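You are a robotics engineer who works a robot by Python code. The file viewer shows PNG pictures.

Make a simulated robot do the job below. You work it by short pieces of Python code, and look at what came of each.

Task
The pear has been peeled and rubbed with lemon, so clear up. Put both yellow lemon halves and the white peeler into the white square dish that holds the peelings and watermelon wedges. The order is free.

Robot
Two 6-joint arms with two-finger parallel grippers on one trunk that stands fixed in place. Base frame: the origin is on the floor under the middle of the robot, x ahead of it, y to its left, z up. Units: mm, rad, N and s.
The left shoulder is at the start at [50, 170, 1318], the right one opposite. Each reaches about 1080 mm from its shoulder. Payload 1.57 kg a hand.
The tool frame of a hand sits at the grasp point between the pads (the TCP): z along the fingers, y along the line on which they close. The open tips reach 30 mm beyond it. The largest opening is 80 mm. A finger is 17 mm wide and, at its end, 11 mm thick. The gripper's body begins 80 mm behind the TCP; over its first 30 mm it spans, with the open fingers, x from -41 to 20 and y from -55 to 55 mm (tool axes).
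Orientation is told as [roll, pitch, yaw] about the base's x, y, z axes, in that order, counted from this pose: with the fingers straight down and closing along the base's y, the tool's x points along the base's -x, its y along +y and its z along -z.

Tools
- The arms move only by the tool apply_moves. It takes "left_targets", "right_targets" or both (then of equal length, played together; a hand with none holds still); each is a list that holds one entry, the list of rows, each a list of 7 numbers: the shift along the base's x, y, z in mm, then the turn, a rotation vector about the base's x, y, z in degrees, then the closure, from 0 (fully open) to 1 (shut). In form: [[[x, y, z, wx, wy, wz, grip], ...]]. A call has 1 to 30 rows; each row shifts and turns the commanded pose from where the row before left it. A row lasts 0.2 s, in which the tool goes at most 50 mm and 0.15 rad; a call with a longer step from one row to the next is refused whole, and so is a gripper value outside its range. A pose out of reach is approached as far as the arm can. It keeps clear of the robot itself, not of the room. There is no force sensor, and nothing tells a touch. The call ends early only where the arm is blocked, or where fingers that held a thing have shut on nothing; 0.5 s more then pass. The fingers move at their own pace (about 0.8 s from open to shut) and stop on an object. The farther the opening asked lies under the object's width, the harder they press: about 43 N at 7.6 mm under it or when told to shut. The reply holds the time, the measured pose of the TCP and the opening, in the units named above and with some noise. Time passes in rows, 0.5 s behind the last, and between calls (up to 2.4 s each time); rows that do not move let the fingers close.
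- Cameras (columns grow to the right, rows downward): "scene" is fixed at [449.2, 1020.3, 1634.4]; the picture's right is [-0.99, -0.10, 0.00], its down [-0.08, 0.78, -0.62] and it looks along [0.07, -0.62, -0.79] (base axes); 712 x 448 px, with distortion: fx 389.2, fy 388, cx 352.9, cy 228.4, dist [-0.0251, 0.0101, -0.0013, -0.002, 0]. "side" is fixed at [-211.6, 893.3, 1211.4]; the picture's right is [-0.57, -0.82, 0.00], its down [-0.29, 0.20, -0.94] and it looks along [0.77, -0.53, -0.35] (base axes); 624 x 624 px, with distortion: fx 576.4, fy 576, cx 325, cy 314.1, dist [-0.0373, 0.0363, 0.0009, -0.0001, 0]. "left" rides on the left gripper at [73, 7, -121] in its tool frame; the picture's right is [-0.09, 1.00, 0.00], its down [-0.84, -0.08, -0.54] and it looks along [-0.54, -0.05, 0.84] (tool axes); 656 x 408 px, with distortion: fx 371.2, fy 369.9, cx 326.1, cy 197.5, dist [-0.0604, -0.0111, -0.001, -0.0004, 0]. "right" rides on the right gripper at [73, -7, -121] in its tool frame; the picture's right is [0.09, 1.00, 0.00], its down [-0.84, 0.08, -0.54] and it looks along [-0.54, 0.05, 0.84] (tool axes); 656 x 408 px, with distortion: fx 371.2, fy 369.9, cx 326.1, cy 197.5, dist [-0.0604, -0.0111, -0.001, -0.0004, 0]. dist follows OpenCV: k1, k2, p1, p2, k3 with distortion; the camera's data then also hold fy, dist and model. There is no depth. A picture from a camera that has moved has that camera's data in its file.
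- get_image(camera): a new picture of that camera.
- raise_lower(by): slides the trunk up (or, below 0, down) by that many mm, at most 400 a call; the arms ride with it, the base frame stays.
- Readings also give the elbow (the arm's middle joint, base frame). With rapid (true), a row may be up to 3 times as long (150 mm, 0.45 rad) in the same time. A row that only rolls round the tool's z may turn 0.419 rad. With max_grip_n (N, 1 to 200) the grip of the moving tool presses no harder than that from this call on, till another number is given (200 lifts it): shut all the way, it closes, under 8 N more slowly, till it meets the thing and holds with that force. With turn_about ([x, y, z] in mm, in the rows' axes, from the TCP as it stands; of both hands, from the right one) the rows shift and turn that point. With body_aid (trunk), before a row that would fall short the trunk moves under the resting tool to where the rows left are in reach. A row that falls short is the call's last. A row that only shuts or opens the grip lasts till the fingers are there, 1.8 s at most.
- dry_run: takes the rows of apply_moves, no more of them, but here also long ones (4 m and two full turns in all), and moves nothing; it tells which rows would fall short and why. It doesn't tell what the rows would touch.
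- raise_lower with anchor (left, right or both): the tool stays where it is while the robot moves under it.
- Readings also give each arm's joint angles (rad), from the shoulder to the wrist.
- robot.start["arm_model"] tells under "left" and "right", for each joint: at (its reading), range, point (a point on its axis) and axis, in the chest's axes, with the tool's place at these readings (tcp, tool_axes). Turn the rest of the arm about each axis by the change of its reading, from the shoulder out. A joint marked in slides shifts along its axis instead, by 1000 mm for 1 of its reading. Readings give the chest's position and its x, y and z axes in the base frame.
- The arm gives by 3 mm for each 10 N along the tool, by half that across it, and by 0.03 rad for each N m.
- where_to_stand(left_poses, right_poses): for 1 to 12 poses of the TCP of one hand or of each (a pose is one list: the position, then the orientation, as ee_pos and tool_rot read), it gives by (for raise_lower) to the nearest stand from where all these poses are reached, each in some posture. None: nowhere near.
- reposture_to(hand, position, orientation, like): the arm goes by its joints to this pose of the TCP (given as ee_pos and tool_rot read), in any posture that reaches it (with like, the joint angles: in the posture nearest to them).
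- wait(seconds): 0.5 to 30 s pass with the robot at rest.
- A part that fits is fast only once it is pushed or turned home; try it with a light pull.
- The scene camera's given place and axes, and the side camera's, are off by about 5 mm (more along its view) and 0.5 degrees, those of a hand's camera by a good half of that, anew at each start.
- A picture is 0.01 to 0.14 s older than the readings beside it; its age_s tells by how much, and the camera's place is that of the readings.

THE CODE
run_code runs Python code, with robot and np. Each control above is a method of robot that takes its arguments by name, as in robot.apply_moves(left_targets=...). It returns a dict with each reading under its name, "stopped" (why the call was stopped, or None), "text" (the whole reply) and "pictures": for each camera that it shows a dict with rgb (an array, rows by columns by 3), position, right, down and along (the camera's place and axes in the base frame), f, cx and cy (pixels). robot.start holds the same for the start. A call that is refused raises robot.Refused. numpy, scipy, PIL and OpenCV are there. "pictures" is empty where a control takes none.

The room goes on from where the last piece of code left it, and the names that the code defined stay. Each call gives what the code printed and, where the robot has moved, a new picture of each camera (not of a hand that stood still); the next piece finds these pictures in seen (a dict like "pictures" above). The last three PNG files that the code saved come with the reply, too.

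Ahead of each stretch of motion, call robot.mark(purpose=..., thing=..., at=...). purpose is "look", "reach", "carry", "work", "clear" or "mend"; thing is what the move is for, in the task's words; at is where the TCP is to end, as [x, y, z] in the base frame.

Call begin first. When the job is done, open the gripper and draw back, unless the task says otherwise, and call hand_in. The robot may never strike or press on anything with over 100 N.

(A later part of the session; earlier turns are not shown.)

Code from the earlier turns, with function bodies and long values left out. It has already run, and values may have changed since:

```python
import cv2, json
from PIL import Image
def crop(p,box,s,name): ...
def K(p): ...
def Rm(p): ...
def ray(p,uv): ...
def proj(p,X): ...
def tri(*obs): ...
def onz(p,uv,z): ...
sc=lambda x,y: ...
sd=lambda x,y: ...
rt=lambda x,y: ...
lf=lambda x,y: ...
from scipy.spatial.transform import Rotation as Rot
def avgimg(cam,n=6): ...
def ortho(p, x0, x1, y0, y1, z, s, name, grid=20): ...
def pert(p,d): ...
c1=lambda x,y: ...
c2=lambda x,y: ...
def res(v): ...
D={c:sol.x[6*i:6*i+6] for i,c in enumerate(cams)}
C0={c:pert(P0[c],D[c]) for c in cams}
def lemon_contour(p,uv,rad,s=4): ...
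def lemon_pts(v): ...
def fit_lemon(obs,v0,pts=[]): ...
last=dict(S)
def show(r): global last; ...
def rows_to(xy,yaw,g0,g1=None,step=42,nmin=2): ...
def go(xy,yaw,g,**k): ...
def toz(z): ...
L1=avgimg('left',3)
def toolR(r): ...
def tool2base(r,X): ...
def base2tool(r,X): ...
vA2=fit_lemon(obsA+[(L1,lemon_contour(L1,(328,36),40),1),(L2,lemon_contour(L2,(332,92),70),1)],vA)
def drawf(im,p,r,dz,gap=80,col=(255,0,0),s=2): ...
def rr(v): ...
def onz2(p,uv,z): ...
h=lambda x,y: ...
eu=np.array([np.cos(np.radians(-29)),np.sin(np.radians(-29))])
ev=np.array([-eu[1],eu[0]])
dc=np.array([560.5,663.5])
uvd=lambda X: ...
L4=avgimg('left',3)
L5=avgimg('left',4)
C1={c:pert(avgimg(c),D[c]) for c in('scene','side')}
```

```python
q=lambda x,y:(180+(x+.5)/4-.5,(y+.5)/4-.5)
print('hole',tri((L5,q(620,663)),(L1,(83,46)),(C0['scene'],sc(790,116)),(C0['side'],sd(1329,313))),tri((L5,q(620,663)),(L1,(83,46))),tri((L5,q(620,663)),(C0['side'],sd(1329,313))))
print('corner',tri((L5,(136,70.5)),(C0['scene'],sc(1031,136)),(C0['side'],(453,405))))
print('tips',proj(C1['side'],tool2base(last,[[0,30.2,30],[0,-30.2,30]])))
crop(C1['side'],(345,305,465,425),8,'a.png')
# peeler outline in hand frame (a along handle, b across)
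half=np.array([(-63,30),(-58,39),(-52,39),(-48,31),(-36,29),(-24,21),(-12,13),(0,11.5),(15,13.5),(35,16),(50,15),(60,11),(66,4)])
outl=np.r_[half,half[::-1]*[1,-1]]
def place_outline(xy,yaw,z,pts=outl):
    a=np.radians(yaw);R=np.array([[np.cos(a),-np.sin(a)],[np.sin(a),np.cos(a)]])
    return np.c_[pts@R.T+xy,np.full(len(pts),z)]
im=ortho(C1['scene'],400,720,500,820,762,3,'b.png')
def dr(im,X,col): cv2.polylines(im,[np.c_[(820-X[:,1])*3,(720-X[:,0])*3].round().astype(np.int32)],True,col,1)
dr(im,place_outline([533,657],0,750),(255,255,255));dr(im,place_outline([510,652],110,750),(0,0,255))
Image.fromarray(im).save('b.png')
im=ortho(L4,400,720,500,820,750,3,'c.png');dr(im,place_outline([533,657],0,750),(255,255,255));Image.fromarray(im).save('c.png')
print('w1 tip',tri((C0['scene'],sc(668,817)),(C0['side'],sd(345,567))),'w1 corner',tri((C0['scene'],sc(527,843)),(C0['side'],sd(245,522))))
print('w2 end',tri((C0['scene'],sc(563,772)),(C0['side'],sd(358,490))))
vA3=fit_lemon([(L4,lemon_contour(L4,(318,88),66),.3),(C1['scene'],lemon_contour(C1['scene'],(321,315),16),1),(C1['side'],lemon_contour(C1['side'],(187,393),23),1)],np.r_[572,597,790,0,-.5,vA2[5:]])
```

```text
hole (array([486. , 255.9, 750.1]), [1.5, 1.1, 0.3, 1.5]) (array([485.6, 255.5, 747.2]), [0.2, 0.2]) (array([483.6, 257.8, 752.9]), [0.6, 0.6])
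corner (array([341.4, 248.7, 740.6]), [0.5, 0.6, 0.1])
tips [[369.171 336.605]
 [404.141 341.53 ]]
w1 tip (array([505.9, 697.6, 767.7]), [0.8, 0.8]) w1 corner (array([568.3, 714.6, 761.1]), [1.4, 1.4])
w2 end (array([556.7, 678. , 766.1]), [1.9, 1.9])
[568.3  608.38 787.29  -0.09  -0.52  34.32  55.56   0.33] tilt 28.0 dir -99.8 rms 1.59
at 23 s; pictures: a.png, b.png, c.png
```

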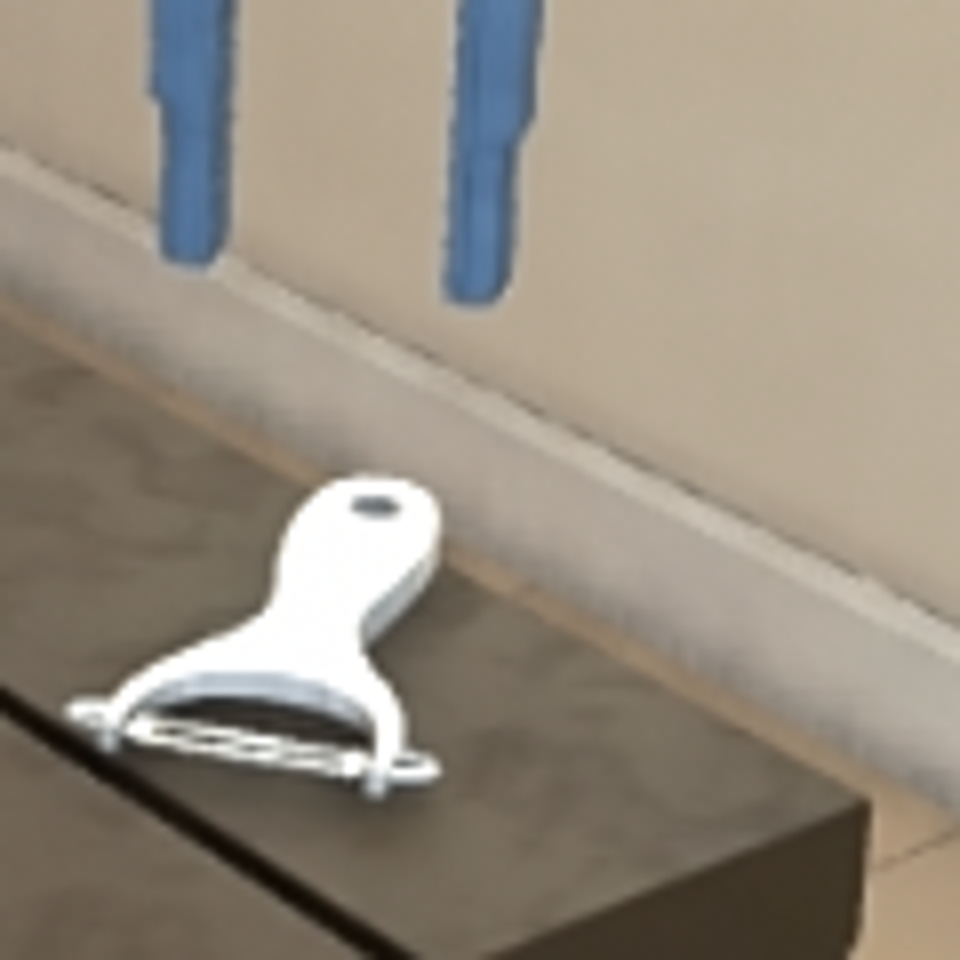

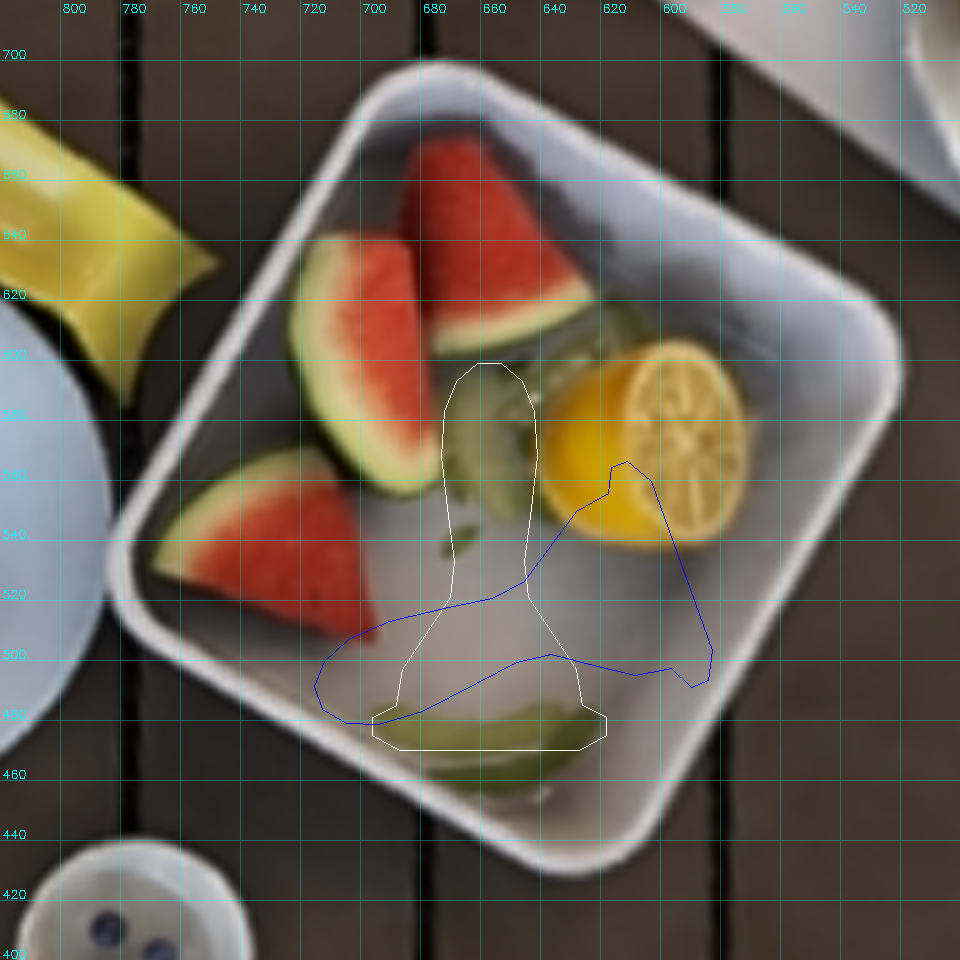

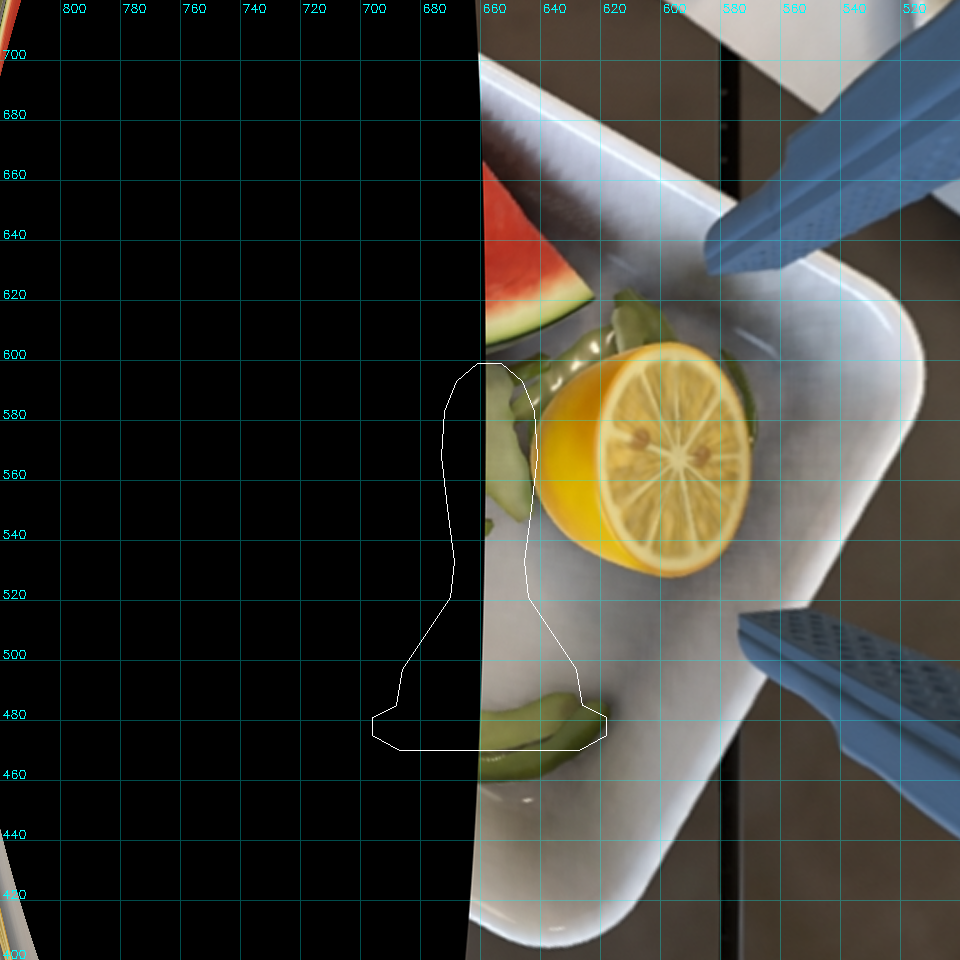

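```python
toz(773)
r=robot.apply_moves(left_targets=[[[0,0,0,0,0,0,1]]],max_grip_n=15);show(r)
rGP=r
print('A centre',tri((L4,(321,112)),(C1['scene'],(321.5,310)),(C1['side'],(188,383))))
```

```text
t 24.5 pos [456.2, 295.9, 773.0] rot [0.002, -0.001, -0.957] gap 49.4 stopped None
t 26.8 pos [456.1, 296.0, 772.9] rot [-0.001, -0.002, -0.96] gap 25.9 stopped None
A centre (array([568.7, 607.1, 790.1]), [0.8, 0.7, 0.1])
at 27 s; pictures: scene, right, left, side
```

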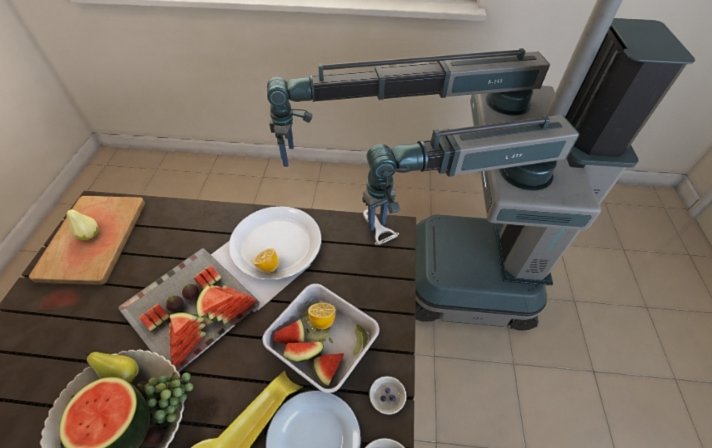

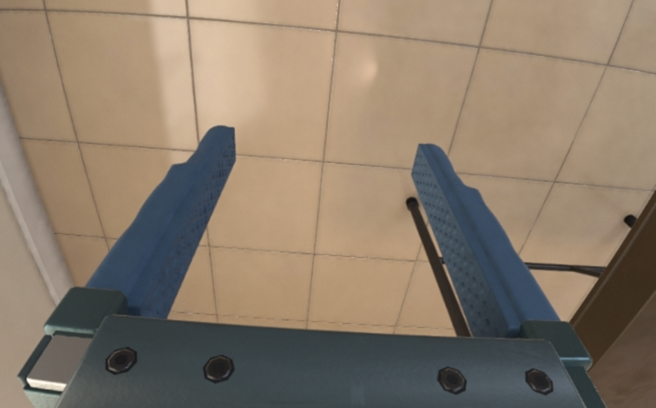

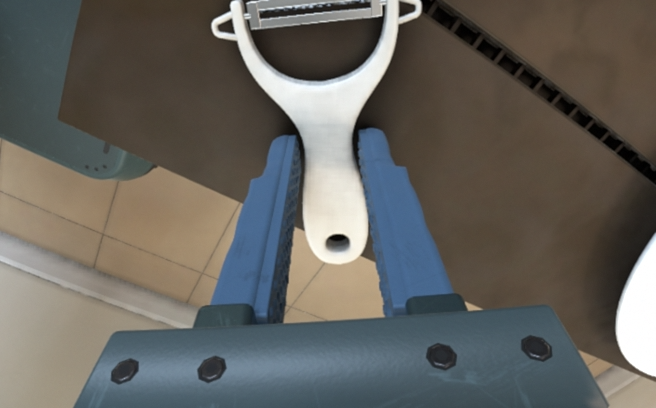

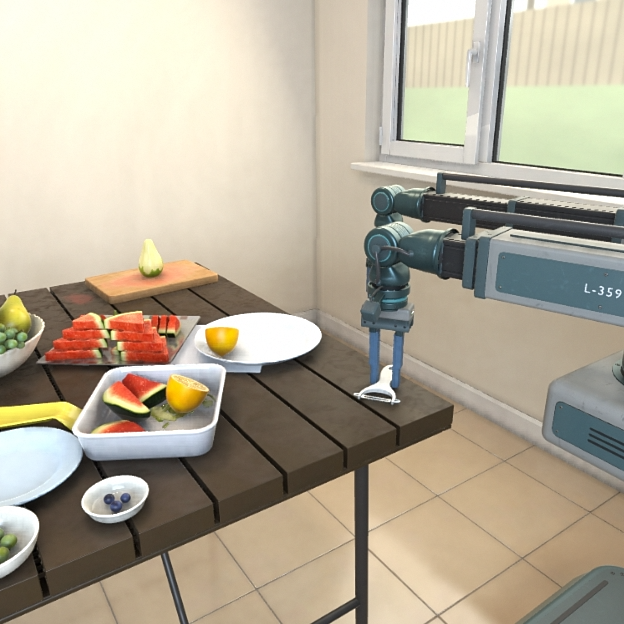

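```python
L6=avgimg('left',3)
px=[(238,-3),(231,8),(231,13),(213,22),(213,33),(236,41),(246,70),(275,103),(298,128),(303,160),(302,210),(308,248),(325,263),(345,263),(362,252),(368,230),(364,190),(353,145),(358,115),(385,75),(397,45),(398,23),(420,15),(421,2),(398,-4),(395,-14)]
PO=base2tool(rGP,[onz2(L6,u,750) for u in px]);print(PO.round(0).T)
def pose(xyz,yaw,pitch): return {'left_ee_pos':np.array(xyz,float),'left_tool_rot':[0,np.radians(pitch),np.radians(yaw)]}
def uv2xy(u,v): return dc+u*eu+v*ev
def planP(u,v,yaw,pitch,zf=745):
    r=pose([0,0,0],yaw,pitch);r['left_ee_pos']=np.r_[uv2xy(u,v),zf]-tool2base(r,[PO[:,0].min(),0,32.4]);return r
pl=planP(-17,-76,-106,12);print(pl)
W=tool2base(pl,PO);print(np.c_[[uvd(w) for w in W],W[:,2]].round(0).T)
def ov(p,box,s,polys,name):
    im=np.array(Image.fromarray(p['rgb']).crop(box).resize(((box[2]-box[0])*s,(box[3]-box[1])*s),Image.BICUBIC))
    for X,col in polys: cv2.polylines(im,[((proj(p,X)-box[:2]+.5)*s-.5).round().astype(np.int32)],True,col,1)
    Image.fromarray(im).save(name)
def fing(r,gap,z=30): return [(tool2base(r,[[8.5,sg*gap/2,z],[8.5,sg*(gap/2+11),z],[-8.5,sg*(gap/2+11),z],[-8.5,sg*gap/2,z]]),(0,0,255)) for sg in(-1,1)]
Wb=tool2base(pl,PO+[0,0,8])
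ov(C1['scene'],(255,275,385,400),8,[(Wb,(255,255,255))]+fing(pl,36),'a.png')
ov(C1['side'],(65,355,235,465),7,[(Wb,(0,255,255))]+fing(pl,36),'b.png')
```

```text
[[ 66.  63.  61.  59.  55.  52.  41.  27.  16.   1. -25. -49. -60. -61. -54. -40. -17.   6.  19.  34.  45.  53.  55.  59.  61.  65.]
 [-26. -29. -29. -36. -37. -29. -28. -19. -11. -11. -15. -15.  -7.   3.  12.  16.  15.  11.  14.  25.  29.  29.  37.  37.  29.  28.]
 [ 23.  23.  23.  23.  23.  23.  23.  23.  23.  23.  23.  23.  23.  23.  23.  23.  23.  23.  23.  23.  23.  23.  23.  23.  23.  23.]]
{'left_ee_pos': array([523.305, 655.905, 789.32 ]), 'left_tool_rot': [0, np.float64(0.20943951023931956), np.float64(-1.8500490071139892)]}
[[-70. -72. -72. -78. -78. -70. -66. -54. -44. -41. -39. -34. -24. -13.  -6.  -6. -12. -21. -21. -14. -12. -13.  -6.  -6. -15. -16.]
 [ 37.  33.  32.  28.  24.  23.  13.   2.  -8. -22. -47. -70. -79. -77. -69. -54. -33. -12.   1.  18.  29.  37.  40.  44.  45.  48.]
 [781. 780. 780. 779. 779. 778. 776. 773. 770. 767. 762. 757. 754. 754. 756. 759. 763. 768. 771. 774. 776. 778. 778. 779. 780. 781.]]
at 27 s; pictures: a.png, b.png
```

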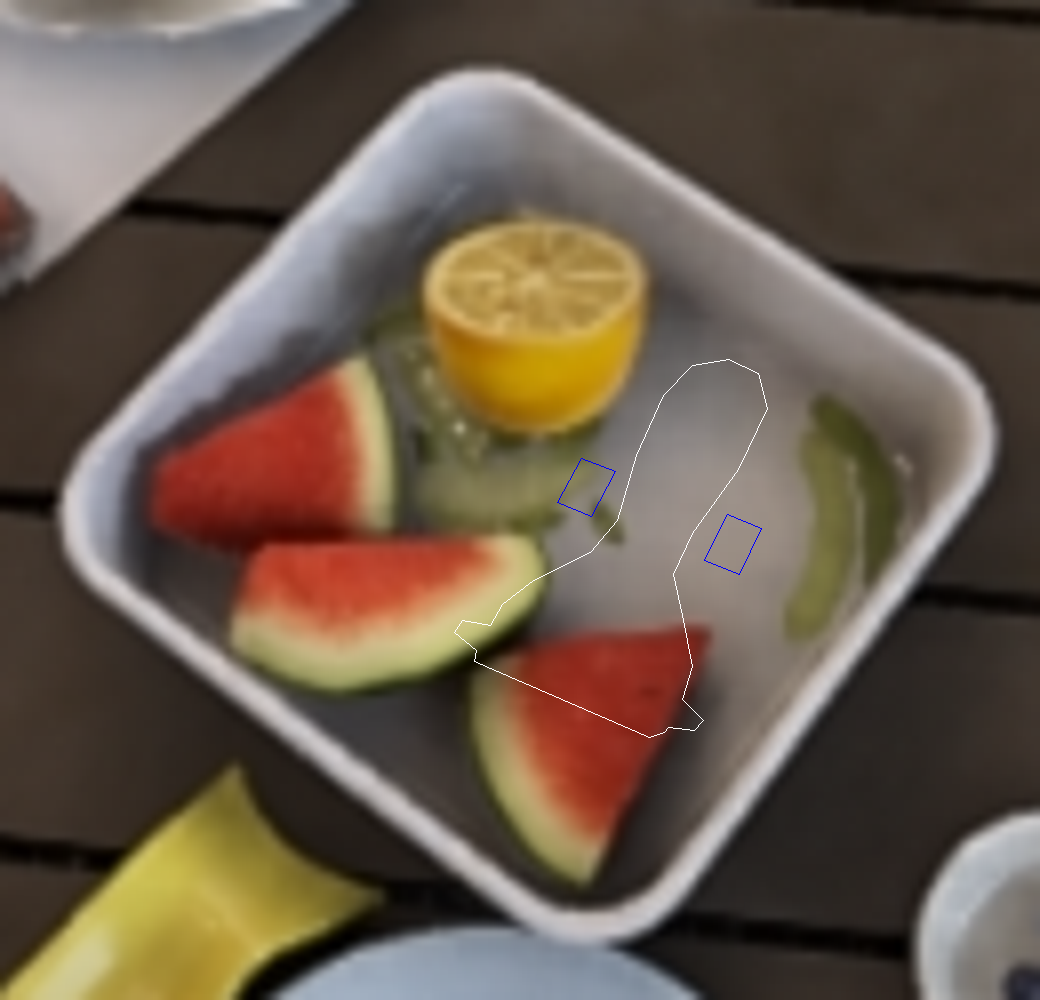

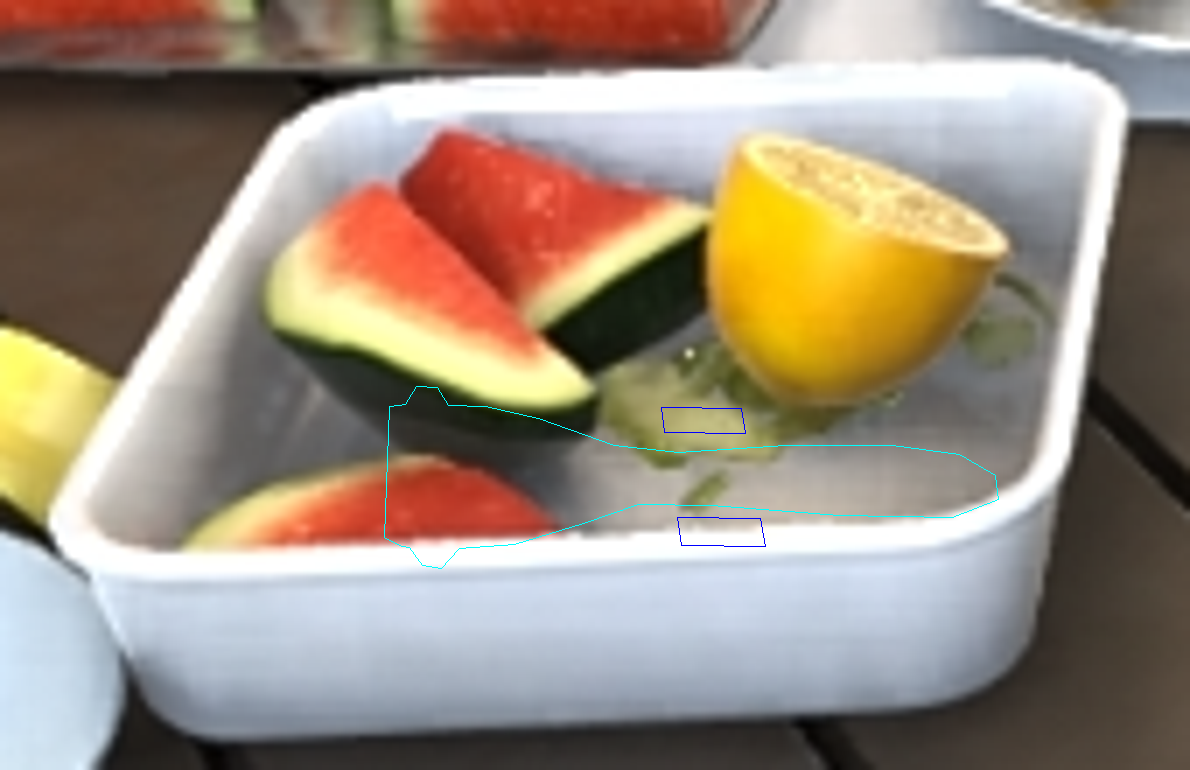

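```python
def rows3(xy,yaw,pitch,g,step=42,nmin=2):
    p=np.array(last['left_ee_pos']);d=np.array(xy)-p[:2];e0=np.degrees(last['left_tool_rot']);e1=np.array([0,pitch,yaw])
    n=int(max(nmin,np.ceil(1.5*np.linalg.norm(d)/step),np.ceil(1.5*np.linalg.norm(e1-e0)/8.2)))
    t=np.linspace(0,1,n+1);s=3*t**2-2*t**3
    Rs=[Rot.from_euler('xyz',e0+(e1-e0)*k,degrees=True) for k in s]
    zs=[220*(1-R.as_matrix()[2,2]) for R in Rs]
    return [[float(x) for x in [*(d*(s[i+1]-s[i])),zs[i+1]-zs[i],*(Rs[i+1]*Rs[i].inv()).as_rotvec(degrees=True),g]] for i in range(n)]
pl=planP(-16,-75,-102,13);print(pl)
tp=pl['left_ee_pos']
dr_=robot.dry_run(left_targets=[rows3(tp[:2],-102,13,1)])['text'];print(dr_)
if 'every row' in dr_:
    robot.mark(purpose='carry',thing='white peeler',at=[float(x) for x in tp.round()])
    toz(860)
    if last['left_finger_gap']>20:
        show(robot.apply_moves(left_targets=[rows3(tp[:2],-102,13,1)]))
        L7=avgimg('left',3)
        rr_=dict(last);rr_['left_ee_pos']=np.r_[last['left_ee_pos'][:2],tp[2]]
        ov(L7,(0,0,656,408),2,[(tool2base(last,PO),(255,0,0)),(tool2base(rr_,PO+[0,0,8]),(0,255,255))]+fing(rr_,36),'a.png')
```

```text
{'left_ee_pos': array([520.935, 656.42 , 790.233]), 'left_tool_rot': [0, np.float64(0.22689280275926285), np.float64(-1.7802358370342162)]}
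every row is in reach
t 28.3 pos [456.1, 296.8, 860.3] rot [-0.001, -0.001, -0.96] gap 25.9 stopped None
t 31.5 pos [522.2, 657.1, 865.7] rot [-0.006, 0.228, -1.781] gap 25.9 stopped None
at 32 s; pictures: scene, right, left, side, a.png
```

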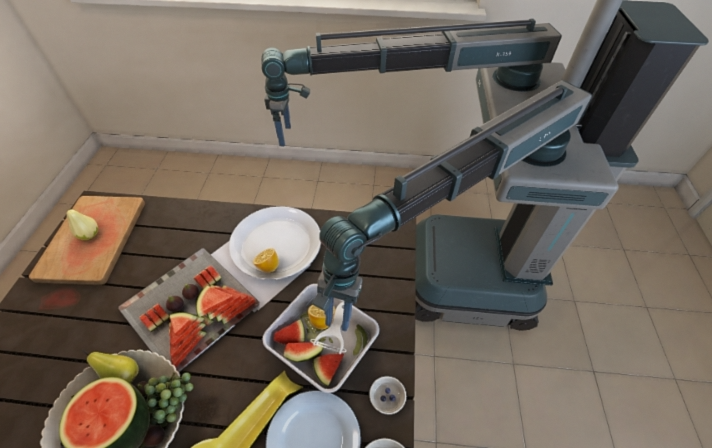

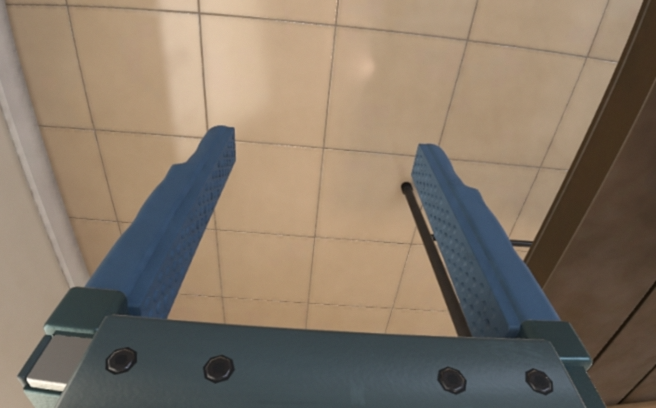

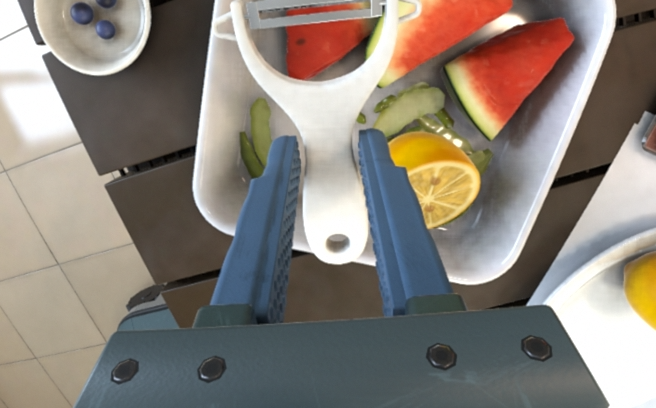

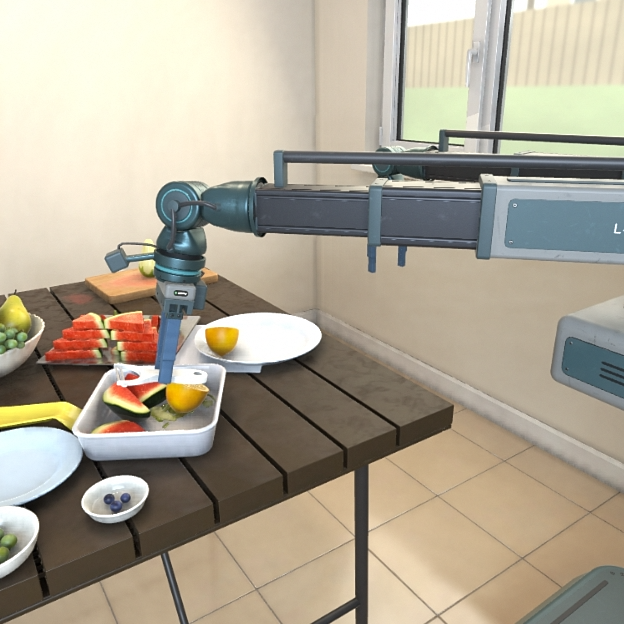

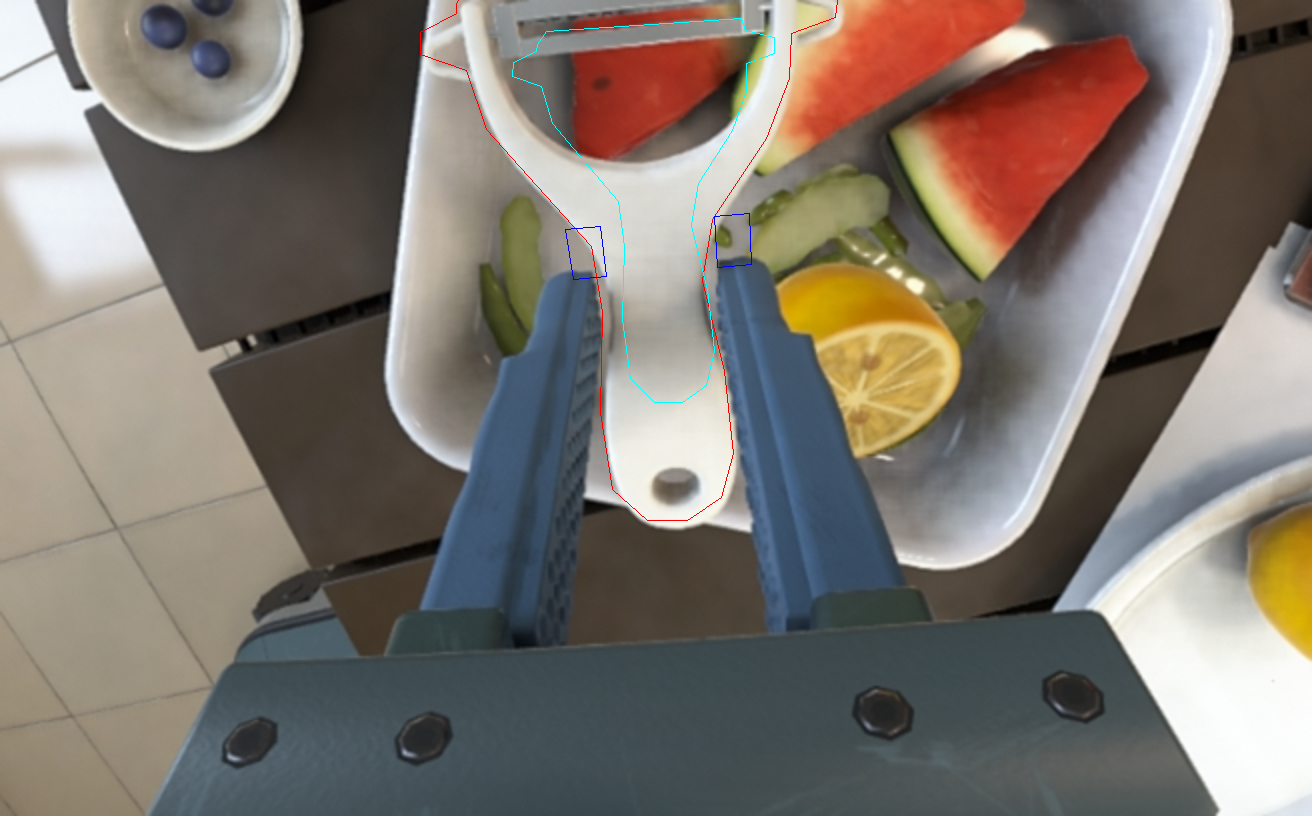

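```python
vA4=np.r_[568.7,607.1,790,-.09,-.52,32,48,.45]
T=base2tool(rr_,lemon_pts(vA4))
dx=np.maximum(np.abs(T[:,0])-9.5,0);dy=np.maximum(np.maximum(T[:,1]-33,13-T[:,1]),0)
cl=np.hypot(dx,dy).min();print('finger to lemon',cl)
if cl>1: toz(791)
```

```text
finger to lemon 3.8650911816652824
t 33.1 pos [521.8, 655.7, 791.7] rot [0.001, 0.228, -1.776] gap 25.9 stopped None
at 33 s; pictures: scene, right, left, side
```

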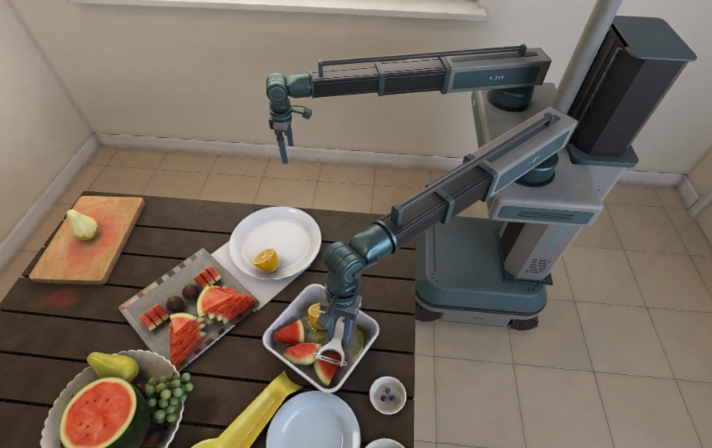

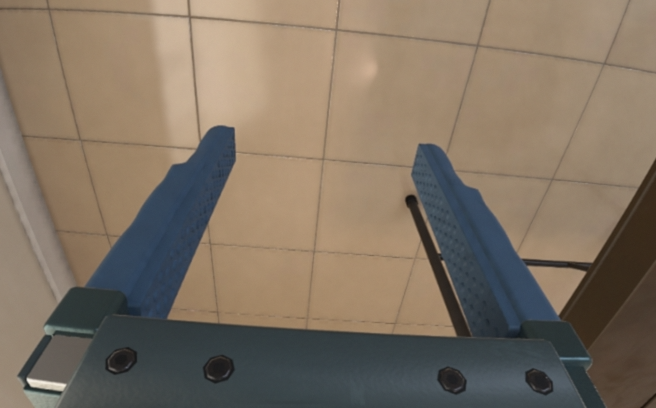

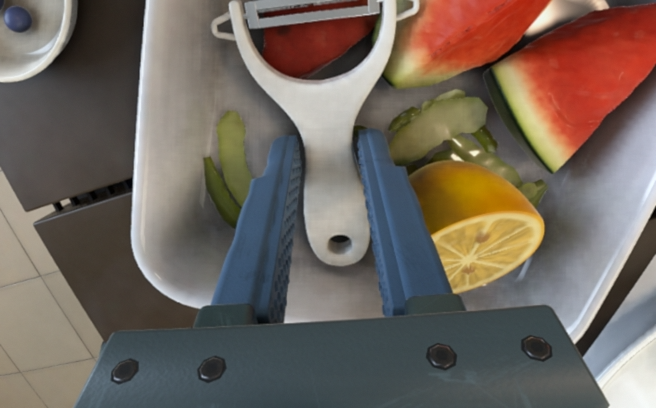

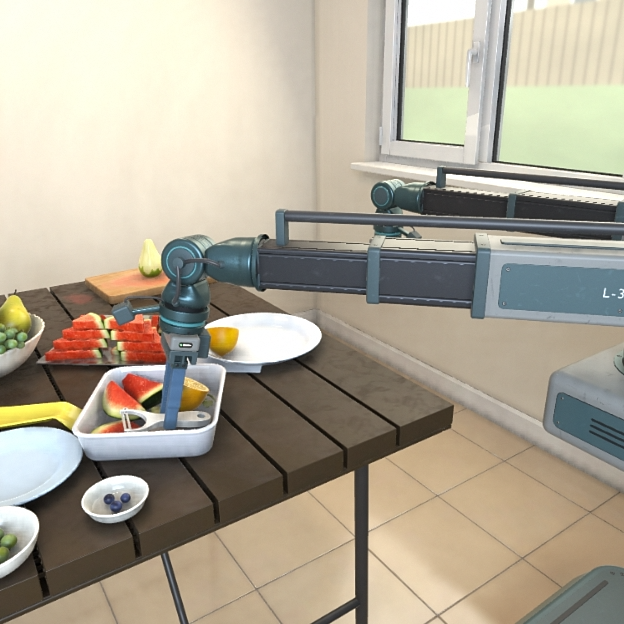

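```python
robot.mark(purpose='clear',thing='white peeler',at=[522,656,866])
show(robot.apply_moves(left_targets=[[[0,0,0,0,0,0,0.56]]]))
toz(866)
L8=avgimg('left',3);r8=last
crop(L8,(130,0,656,320),2,'a.png')
```

```text
t 33.9 pos [521.6, 655.3, 791.6] rot [0.002, 0.226, -1.778] gap 34.5 stopped None
t 35.3 pos [521.9, 656.0, 865.2] rot [0.0, 0.226, -1.778] gap 34.5 stopped None
at 35 s; pictures: scene, right, left, side, a.png
```

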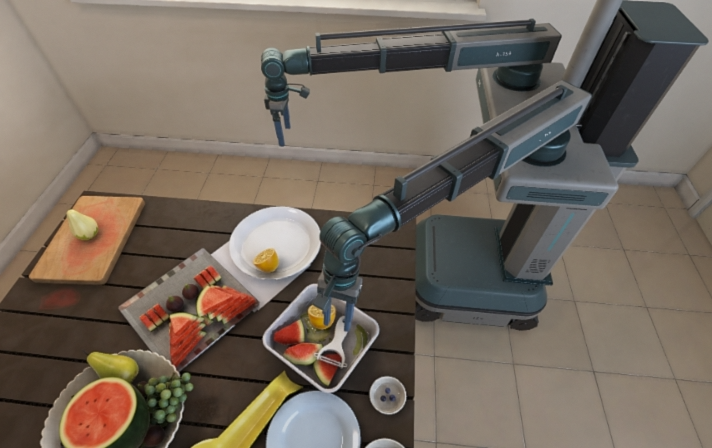

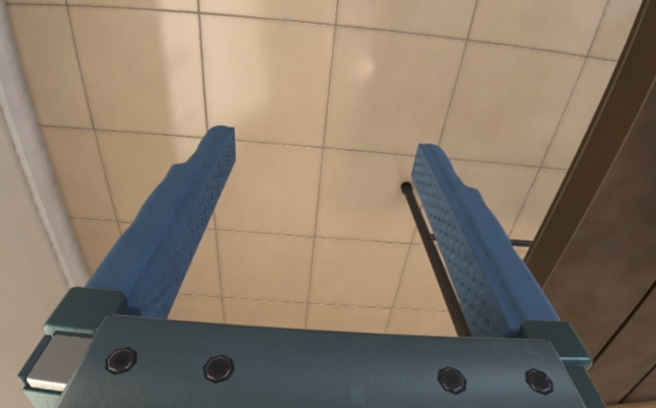

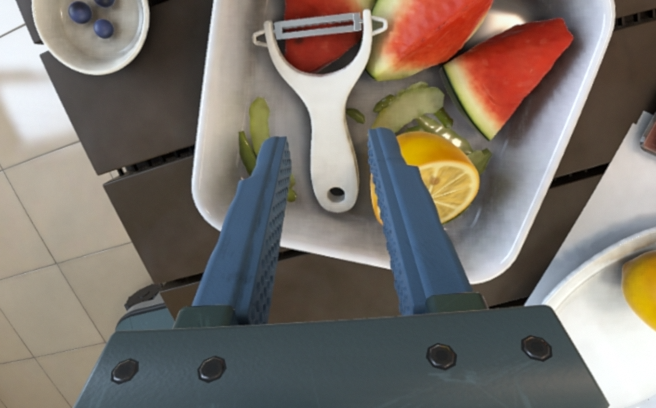

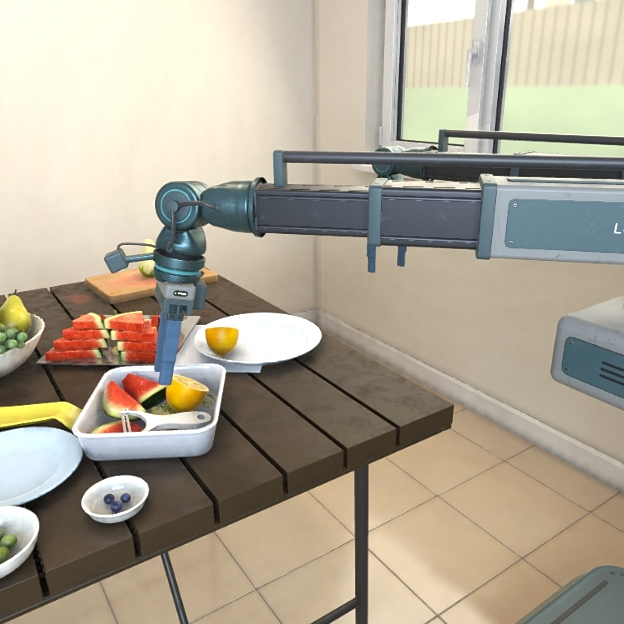

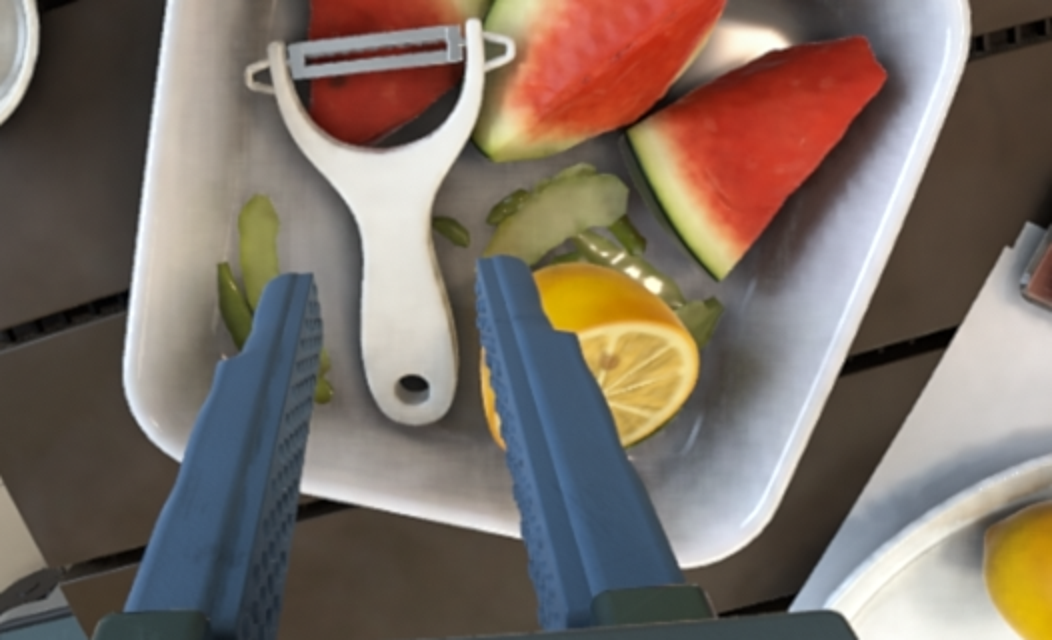

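```python
C2={c:pert(avgimg(c),D[c]) for c in('scene','side')}
def pair(ps,box,s,name,ax=1):
    ims=[np.array(Image.fromarray(p['rgb']).crop(box).resize(((box[2]-box[0])*s,(box[3]-box[1])*s),Image.BICUBIC)) for p in ps]
    Image.fromarray(np.concatenate(ims,ax)).save(name)
pair([C1['scene'],C2['scene']],(270,320,340,380),10,'a.png')
pair([C1['side'],C2['side']],(95,370,165,440),10,'b.png')
pair([L7,L8],(340,0,540,100),6,'c.png',0)
```

```text
at 35 s; pictures: a.png, b.png, c.png
```

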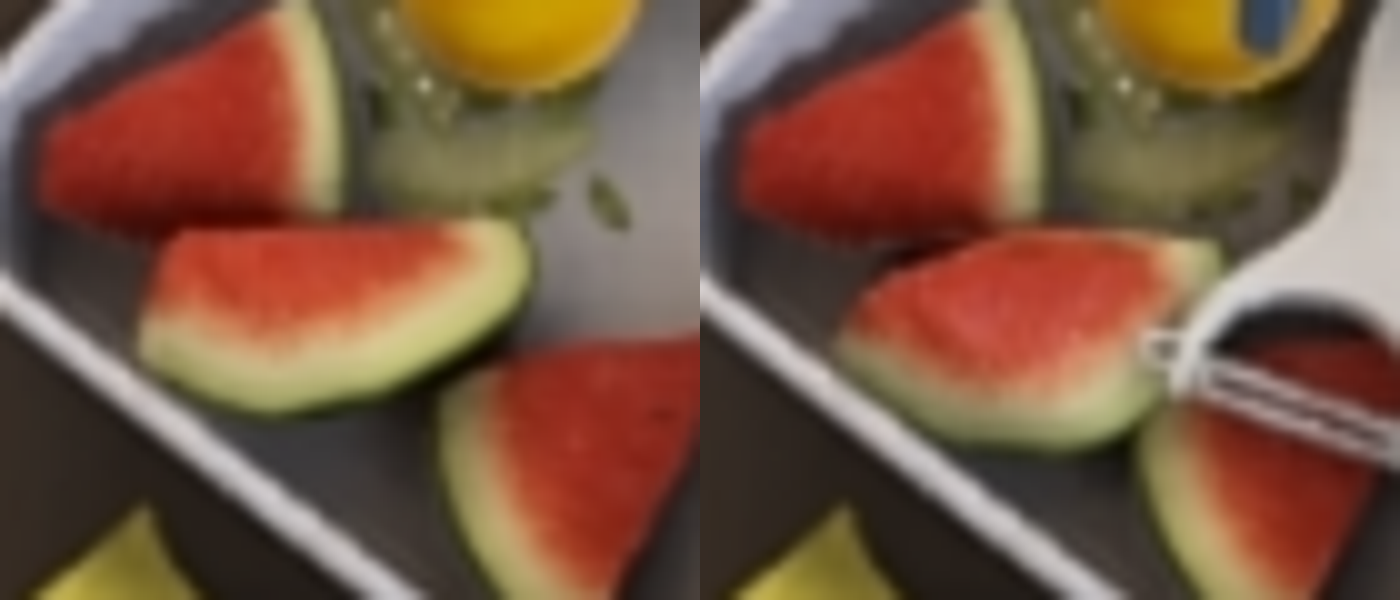

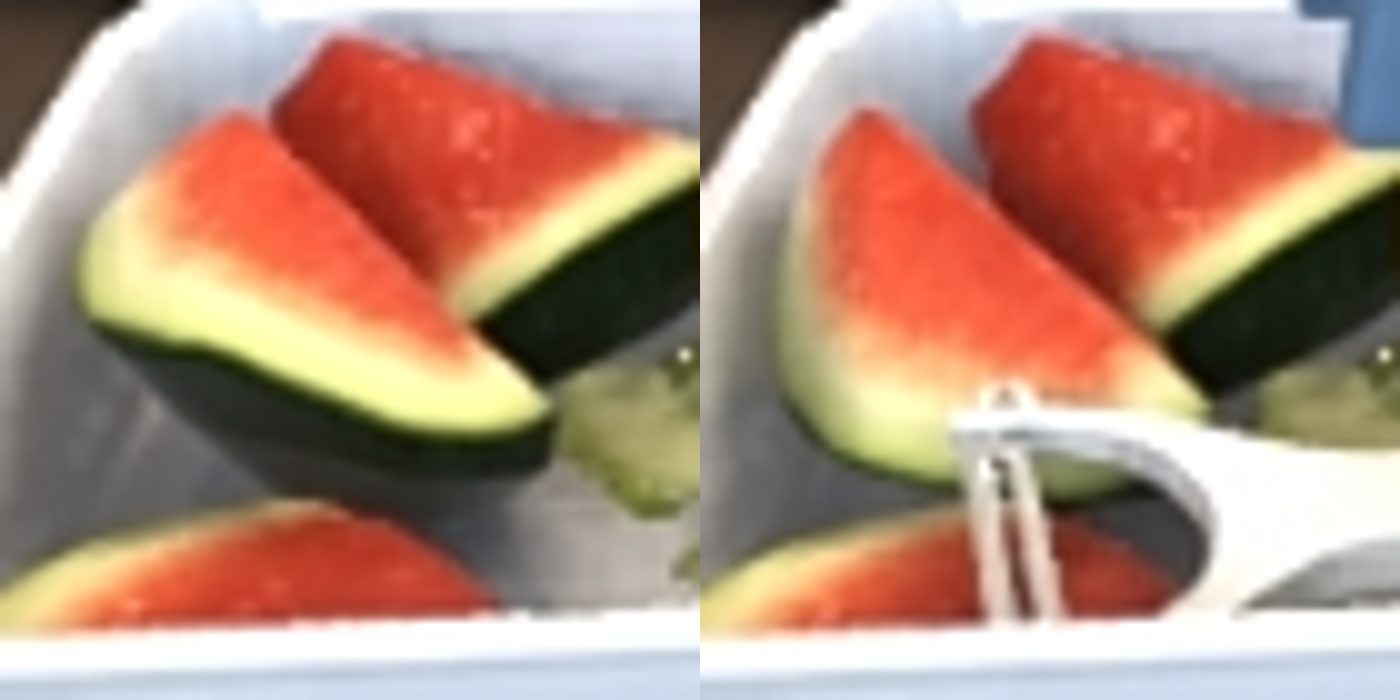

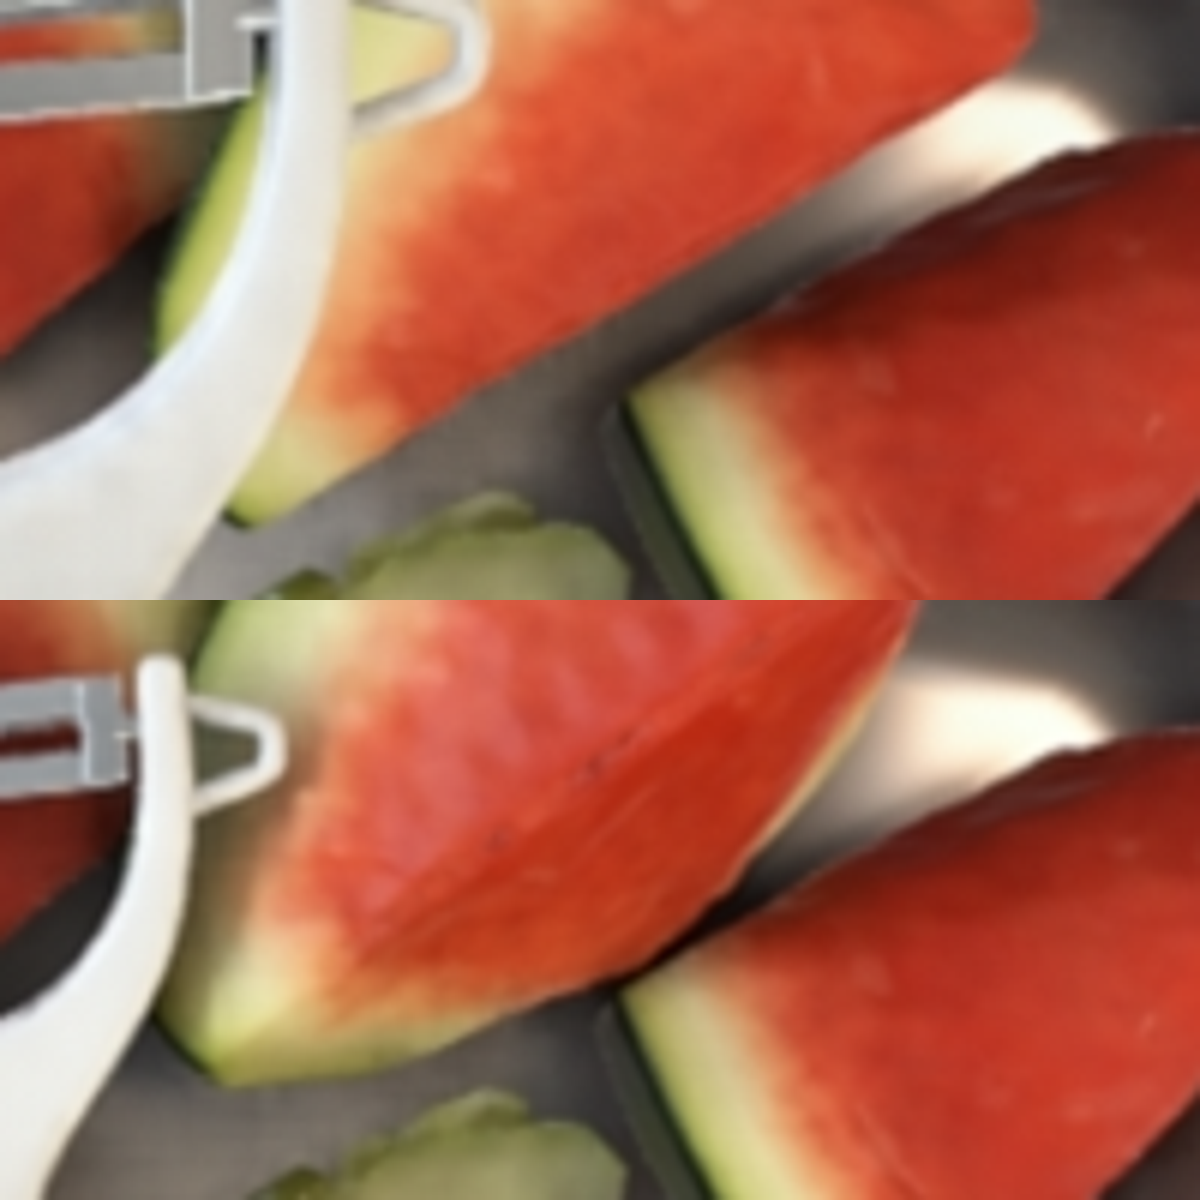

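```python
fa=lambda x,y:(270+(x%700+.5)/10-.5,320+(y+.5)/10-.5)
fb=lambda x,y:(95+(x%700+.5)/10-.5,370+(y+.5)/10-.5)
fc=lambda x,y:(340+(x+.5)/6-.5,(y%600+.5)/6-.5)
F1b=tri((C1['scene'],fa(518,222)),(C1['side'],fb(550,410)),(L7,fc(250,527)));F2b=tri((C1['scene'],fa(178,230)),(C1['side'],fb(255,114)),(L7,fc(1032,45)))
F1a=tri((C2['scene'],fa(1215,245)),(C2['side'],fb(1212,410)),(L8,fc(222,1078)));F2a=tri((C2['scene'],fa(880,285)),(C2['side'],fb(870,107)))
print(F1b,F2b,F1a,F2a,np.linalg.norm(F1b[0]-F2b[0]),np.linalg.norm(F1a[0]-F2a[0]))
def frame(F1,F2,phi):
    a=(F2-F1)/np.linalg.norm(F2-F1);b=np.cross([0,0,1],a);b/=np.linalg.norm(b);n=np.cross(a,b)
    b2=np.cos(phi)*b-np.sin(phi)*n;return np.c_[a,b2,np.cross(a,b2)]
def face(p,F1,R,s=3):
    A,B=np.meshgrid(np.arange(-10,100,1/s),np.arange(-8,55,1/s))
    X=F1+A.ravel()[:,None]*R[:,0]+B.ravel()[:,None]*R[:,1];uv=proj(p,X).reshape(A.shape+(2,)).astype(np.float32)
    return cv2.remap(p['rgb'],uv[...,0],uv[...,1],cv2.INTER_CUBIC)
def onplane(p,uvs,F1,R):
    o=[]
    for uv in uvs:
        c,d=ray(p,uv);X=c+d*((F1-c)@R[:,2])/(d@R[:,2]);o.append((X-F1)@R[:,:2])
    return np.array(o)
def dense(P_): return np.concatenate([np.linspace(a,b,30) for a,b in zip(P_[:-1],P_[1:])])
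def fitphi(F1,F2,ps,cs,pd,cd):
    best=[]
    for ph in range(-20,80):
        R=frame(F1,F2,np.radians(ph));a=dense(onplane(ps,cs,F1,R));b=onplane(pd,cd,F1,R)
        best.append((np.mean(np.linalg.norm(a[:,None]-b,axis=2).min(0)),ph))
    return min(best)
pb=fitphi(F1b[0],F2b[0],C1['scene'],[fa(*x) for x in[(530,265),(500,310),(430,355),(370,390),(280,412),(210,400),(142,358)]],C1['side'],[fb(*x) for x in[(480,433),(400,420),(300,378),(200,342),(150,338)]])
pa=fitphi(F1a[0],F2a[0],C2['scene'],[fa(*x) for x in[(1222,270),(1160,385),(1120,430),(1060,450),(950,438),(880,400),(838,352)]],C2['side'],[fb(*x) for x in[(1130,485),(1080,497),(940,482),(850,455),(795,390)]])
Rb=frame(F1b[0],F2b[0],np.radians(pb[1]));Ra=frame(F1a[0],F2a[0],np.radians(pa[1]))
rv=Rot.from_matrix(Ra@Rb.T).as_rotvec(degrees=True);print(pb,pa,rv,np.linalg.norm(rv))
Image.fromarray(np.concatenate([np.concatenate([face(p,F1b[0],Rb,4) for p in(C1['scene'],C1['side'],L7)],1),np.concatenate([face(p,F1a[0],Ra,4) for p in(C2['scene'],C2['side'],L8)],1)],0)).save('a.png')
```

```text
(array([559.6, 675.4, 767.5]), [0.3, 0.9, 0.9]) (array([631. , 696.3, 793.6]), [0.6, 1.9, 2.2]) (array([558.9, 681.1, 769.5]), [0.7, 0.9, 0.2]) (array([627.1, 709.1, 799.4]), [1.3, 1.3]) 78.84148654103369 79.55658363705675
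(np.float64(1.2224750822103594), -11) (np.float64(2.657916392165592), 24) [-29.976 -13.321  -6.535] 33.44743890461742
at 35 s; pictures: a.png
```

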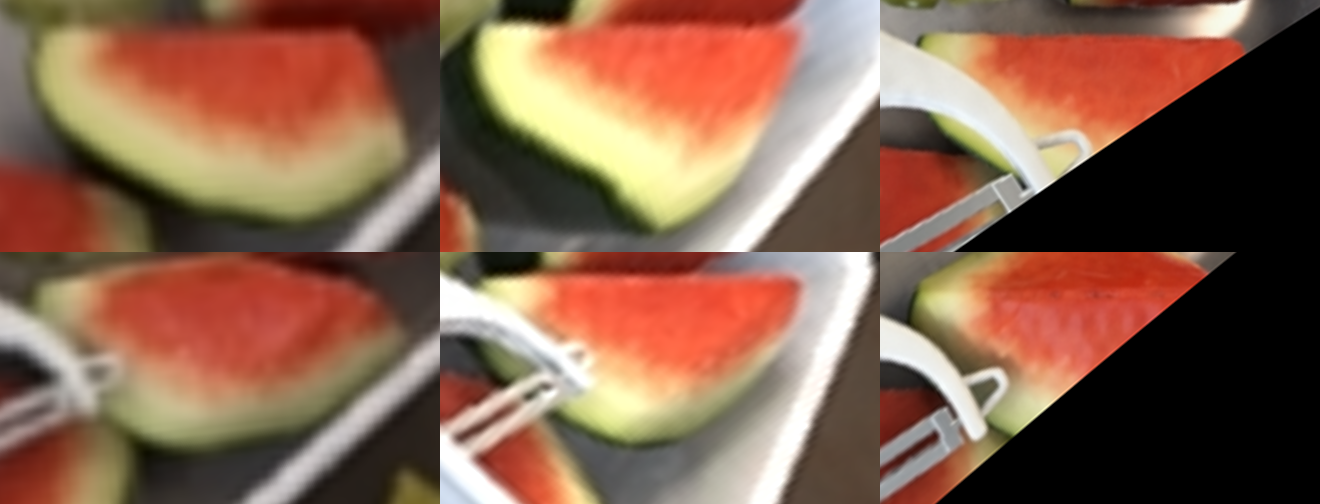

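```python
rel={'left_ee_pos':np.array([521.8,655.7,791.6]),'left_tool_rot':[0.001,0.226,-1.778]}
e=lambda x,y:(130+(x+.5)/2-.5,(y+.5)/2-.5)
ov(L8,(180,0,520,260),4,[(tool2base(rel,PO),(255,0,0))]+fing(rel,34.5),'a.png')
ov(C2['side'],(95,375,235,465),9,[(tool2base(rel,PO),(255,0,0))],'b.png')
def planU(u,v,yaw,pitch,zf=746):
    r=pose([0,0,0],yaw,pitch);r['left_ee_pos']=np.r_[uv2xy(u,v),zf]-tool2base(r,[66,0,32.4]);return r
pu=planU(-46,-77,60,-14);print(pu)
W=tool2base(pu,PO);print(np.c_[[uvd(w) for w in W],W[:,2]].round(0).T)
ov(C1['scene'],(255,275,385,400),8,[(tool2base(pu,PO+[0,0,8]),(255,255,255))]+fing(pu,35),'c.png')
print(robot.dry_run(left_targets=[rows3(pu['left_ee_pos'][:2],60,-14,1)])['text'],len(rows3(pu['left_ee_pos'][:2],60,-14,1)))
```

```text
{'left_ee_pos': array([511.038, 667.127, 793.404]), 'left_tool_rot': [0, np.float64(-0.24434609527920614), np.float64(1.0471975511965976)]}
[[-20. -17. -17. -10.  -9. -16. -18. -26. -34. -34. -30. -29. -37. -47. -56. -60. -59. -56. -59. -70. -75. -75. -83. -83. -75. -74.]
 [-80. -77. -75. -73. -70. -66. -56. -42. -31. -16.   9.  32.  43.  44.  37.  24.   1. -21. -34. -48. -58. -66. -68. -72. -74. -78.]
 [755. 756. 756. 757. 758. 759. 761. 765. 767. 771. 777. 783. 786. 786. 784. 781. 775. 770. 767. 763. 760. 759. 758. 757. 756. 756.]]
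Traceback (most recent call last):
  File "code22", line 11, in <module>
    print(robot.dry_run(left_targets=[rows3(pu['left_ee_pos'][:2],60,-14,1)])['text'],len(rows3(pu['left_ee_pos'][:2],60,-14,1)))
          ~~~~~~~~~~~~~^^^^^^^^^^^^^^^^^^^^^^^^^^^^^^^^^^^^^^^^^^^^^^^^^^^^^^
Refused: the rows must be a list of 1 to 30 entries
at 35 s; pictures: a.png, b.png, c.png
```

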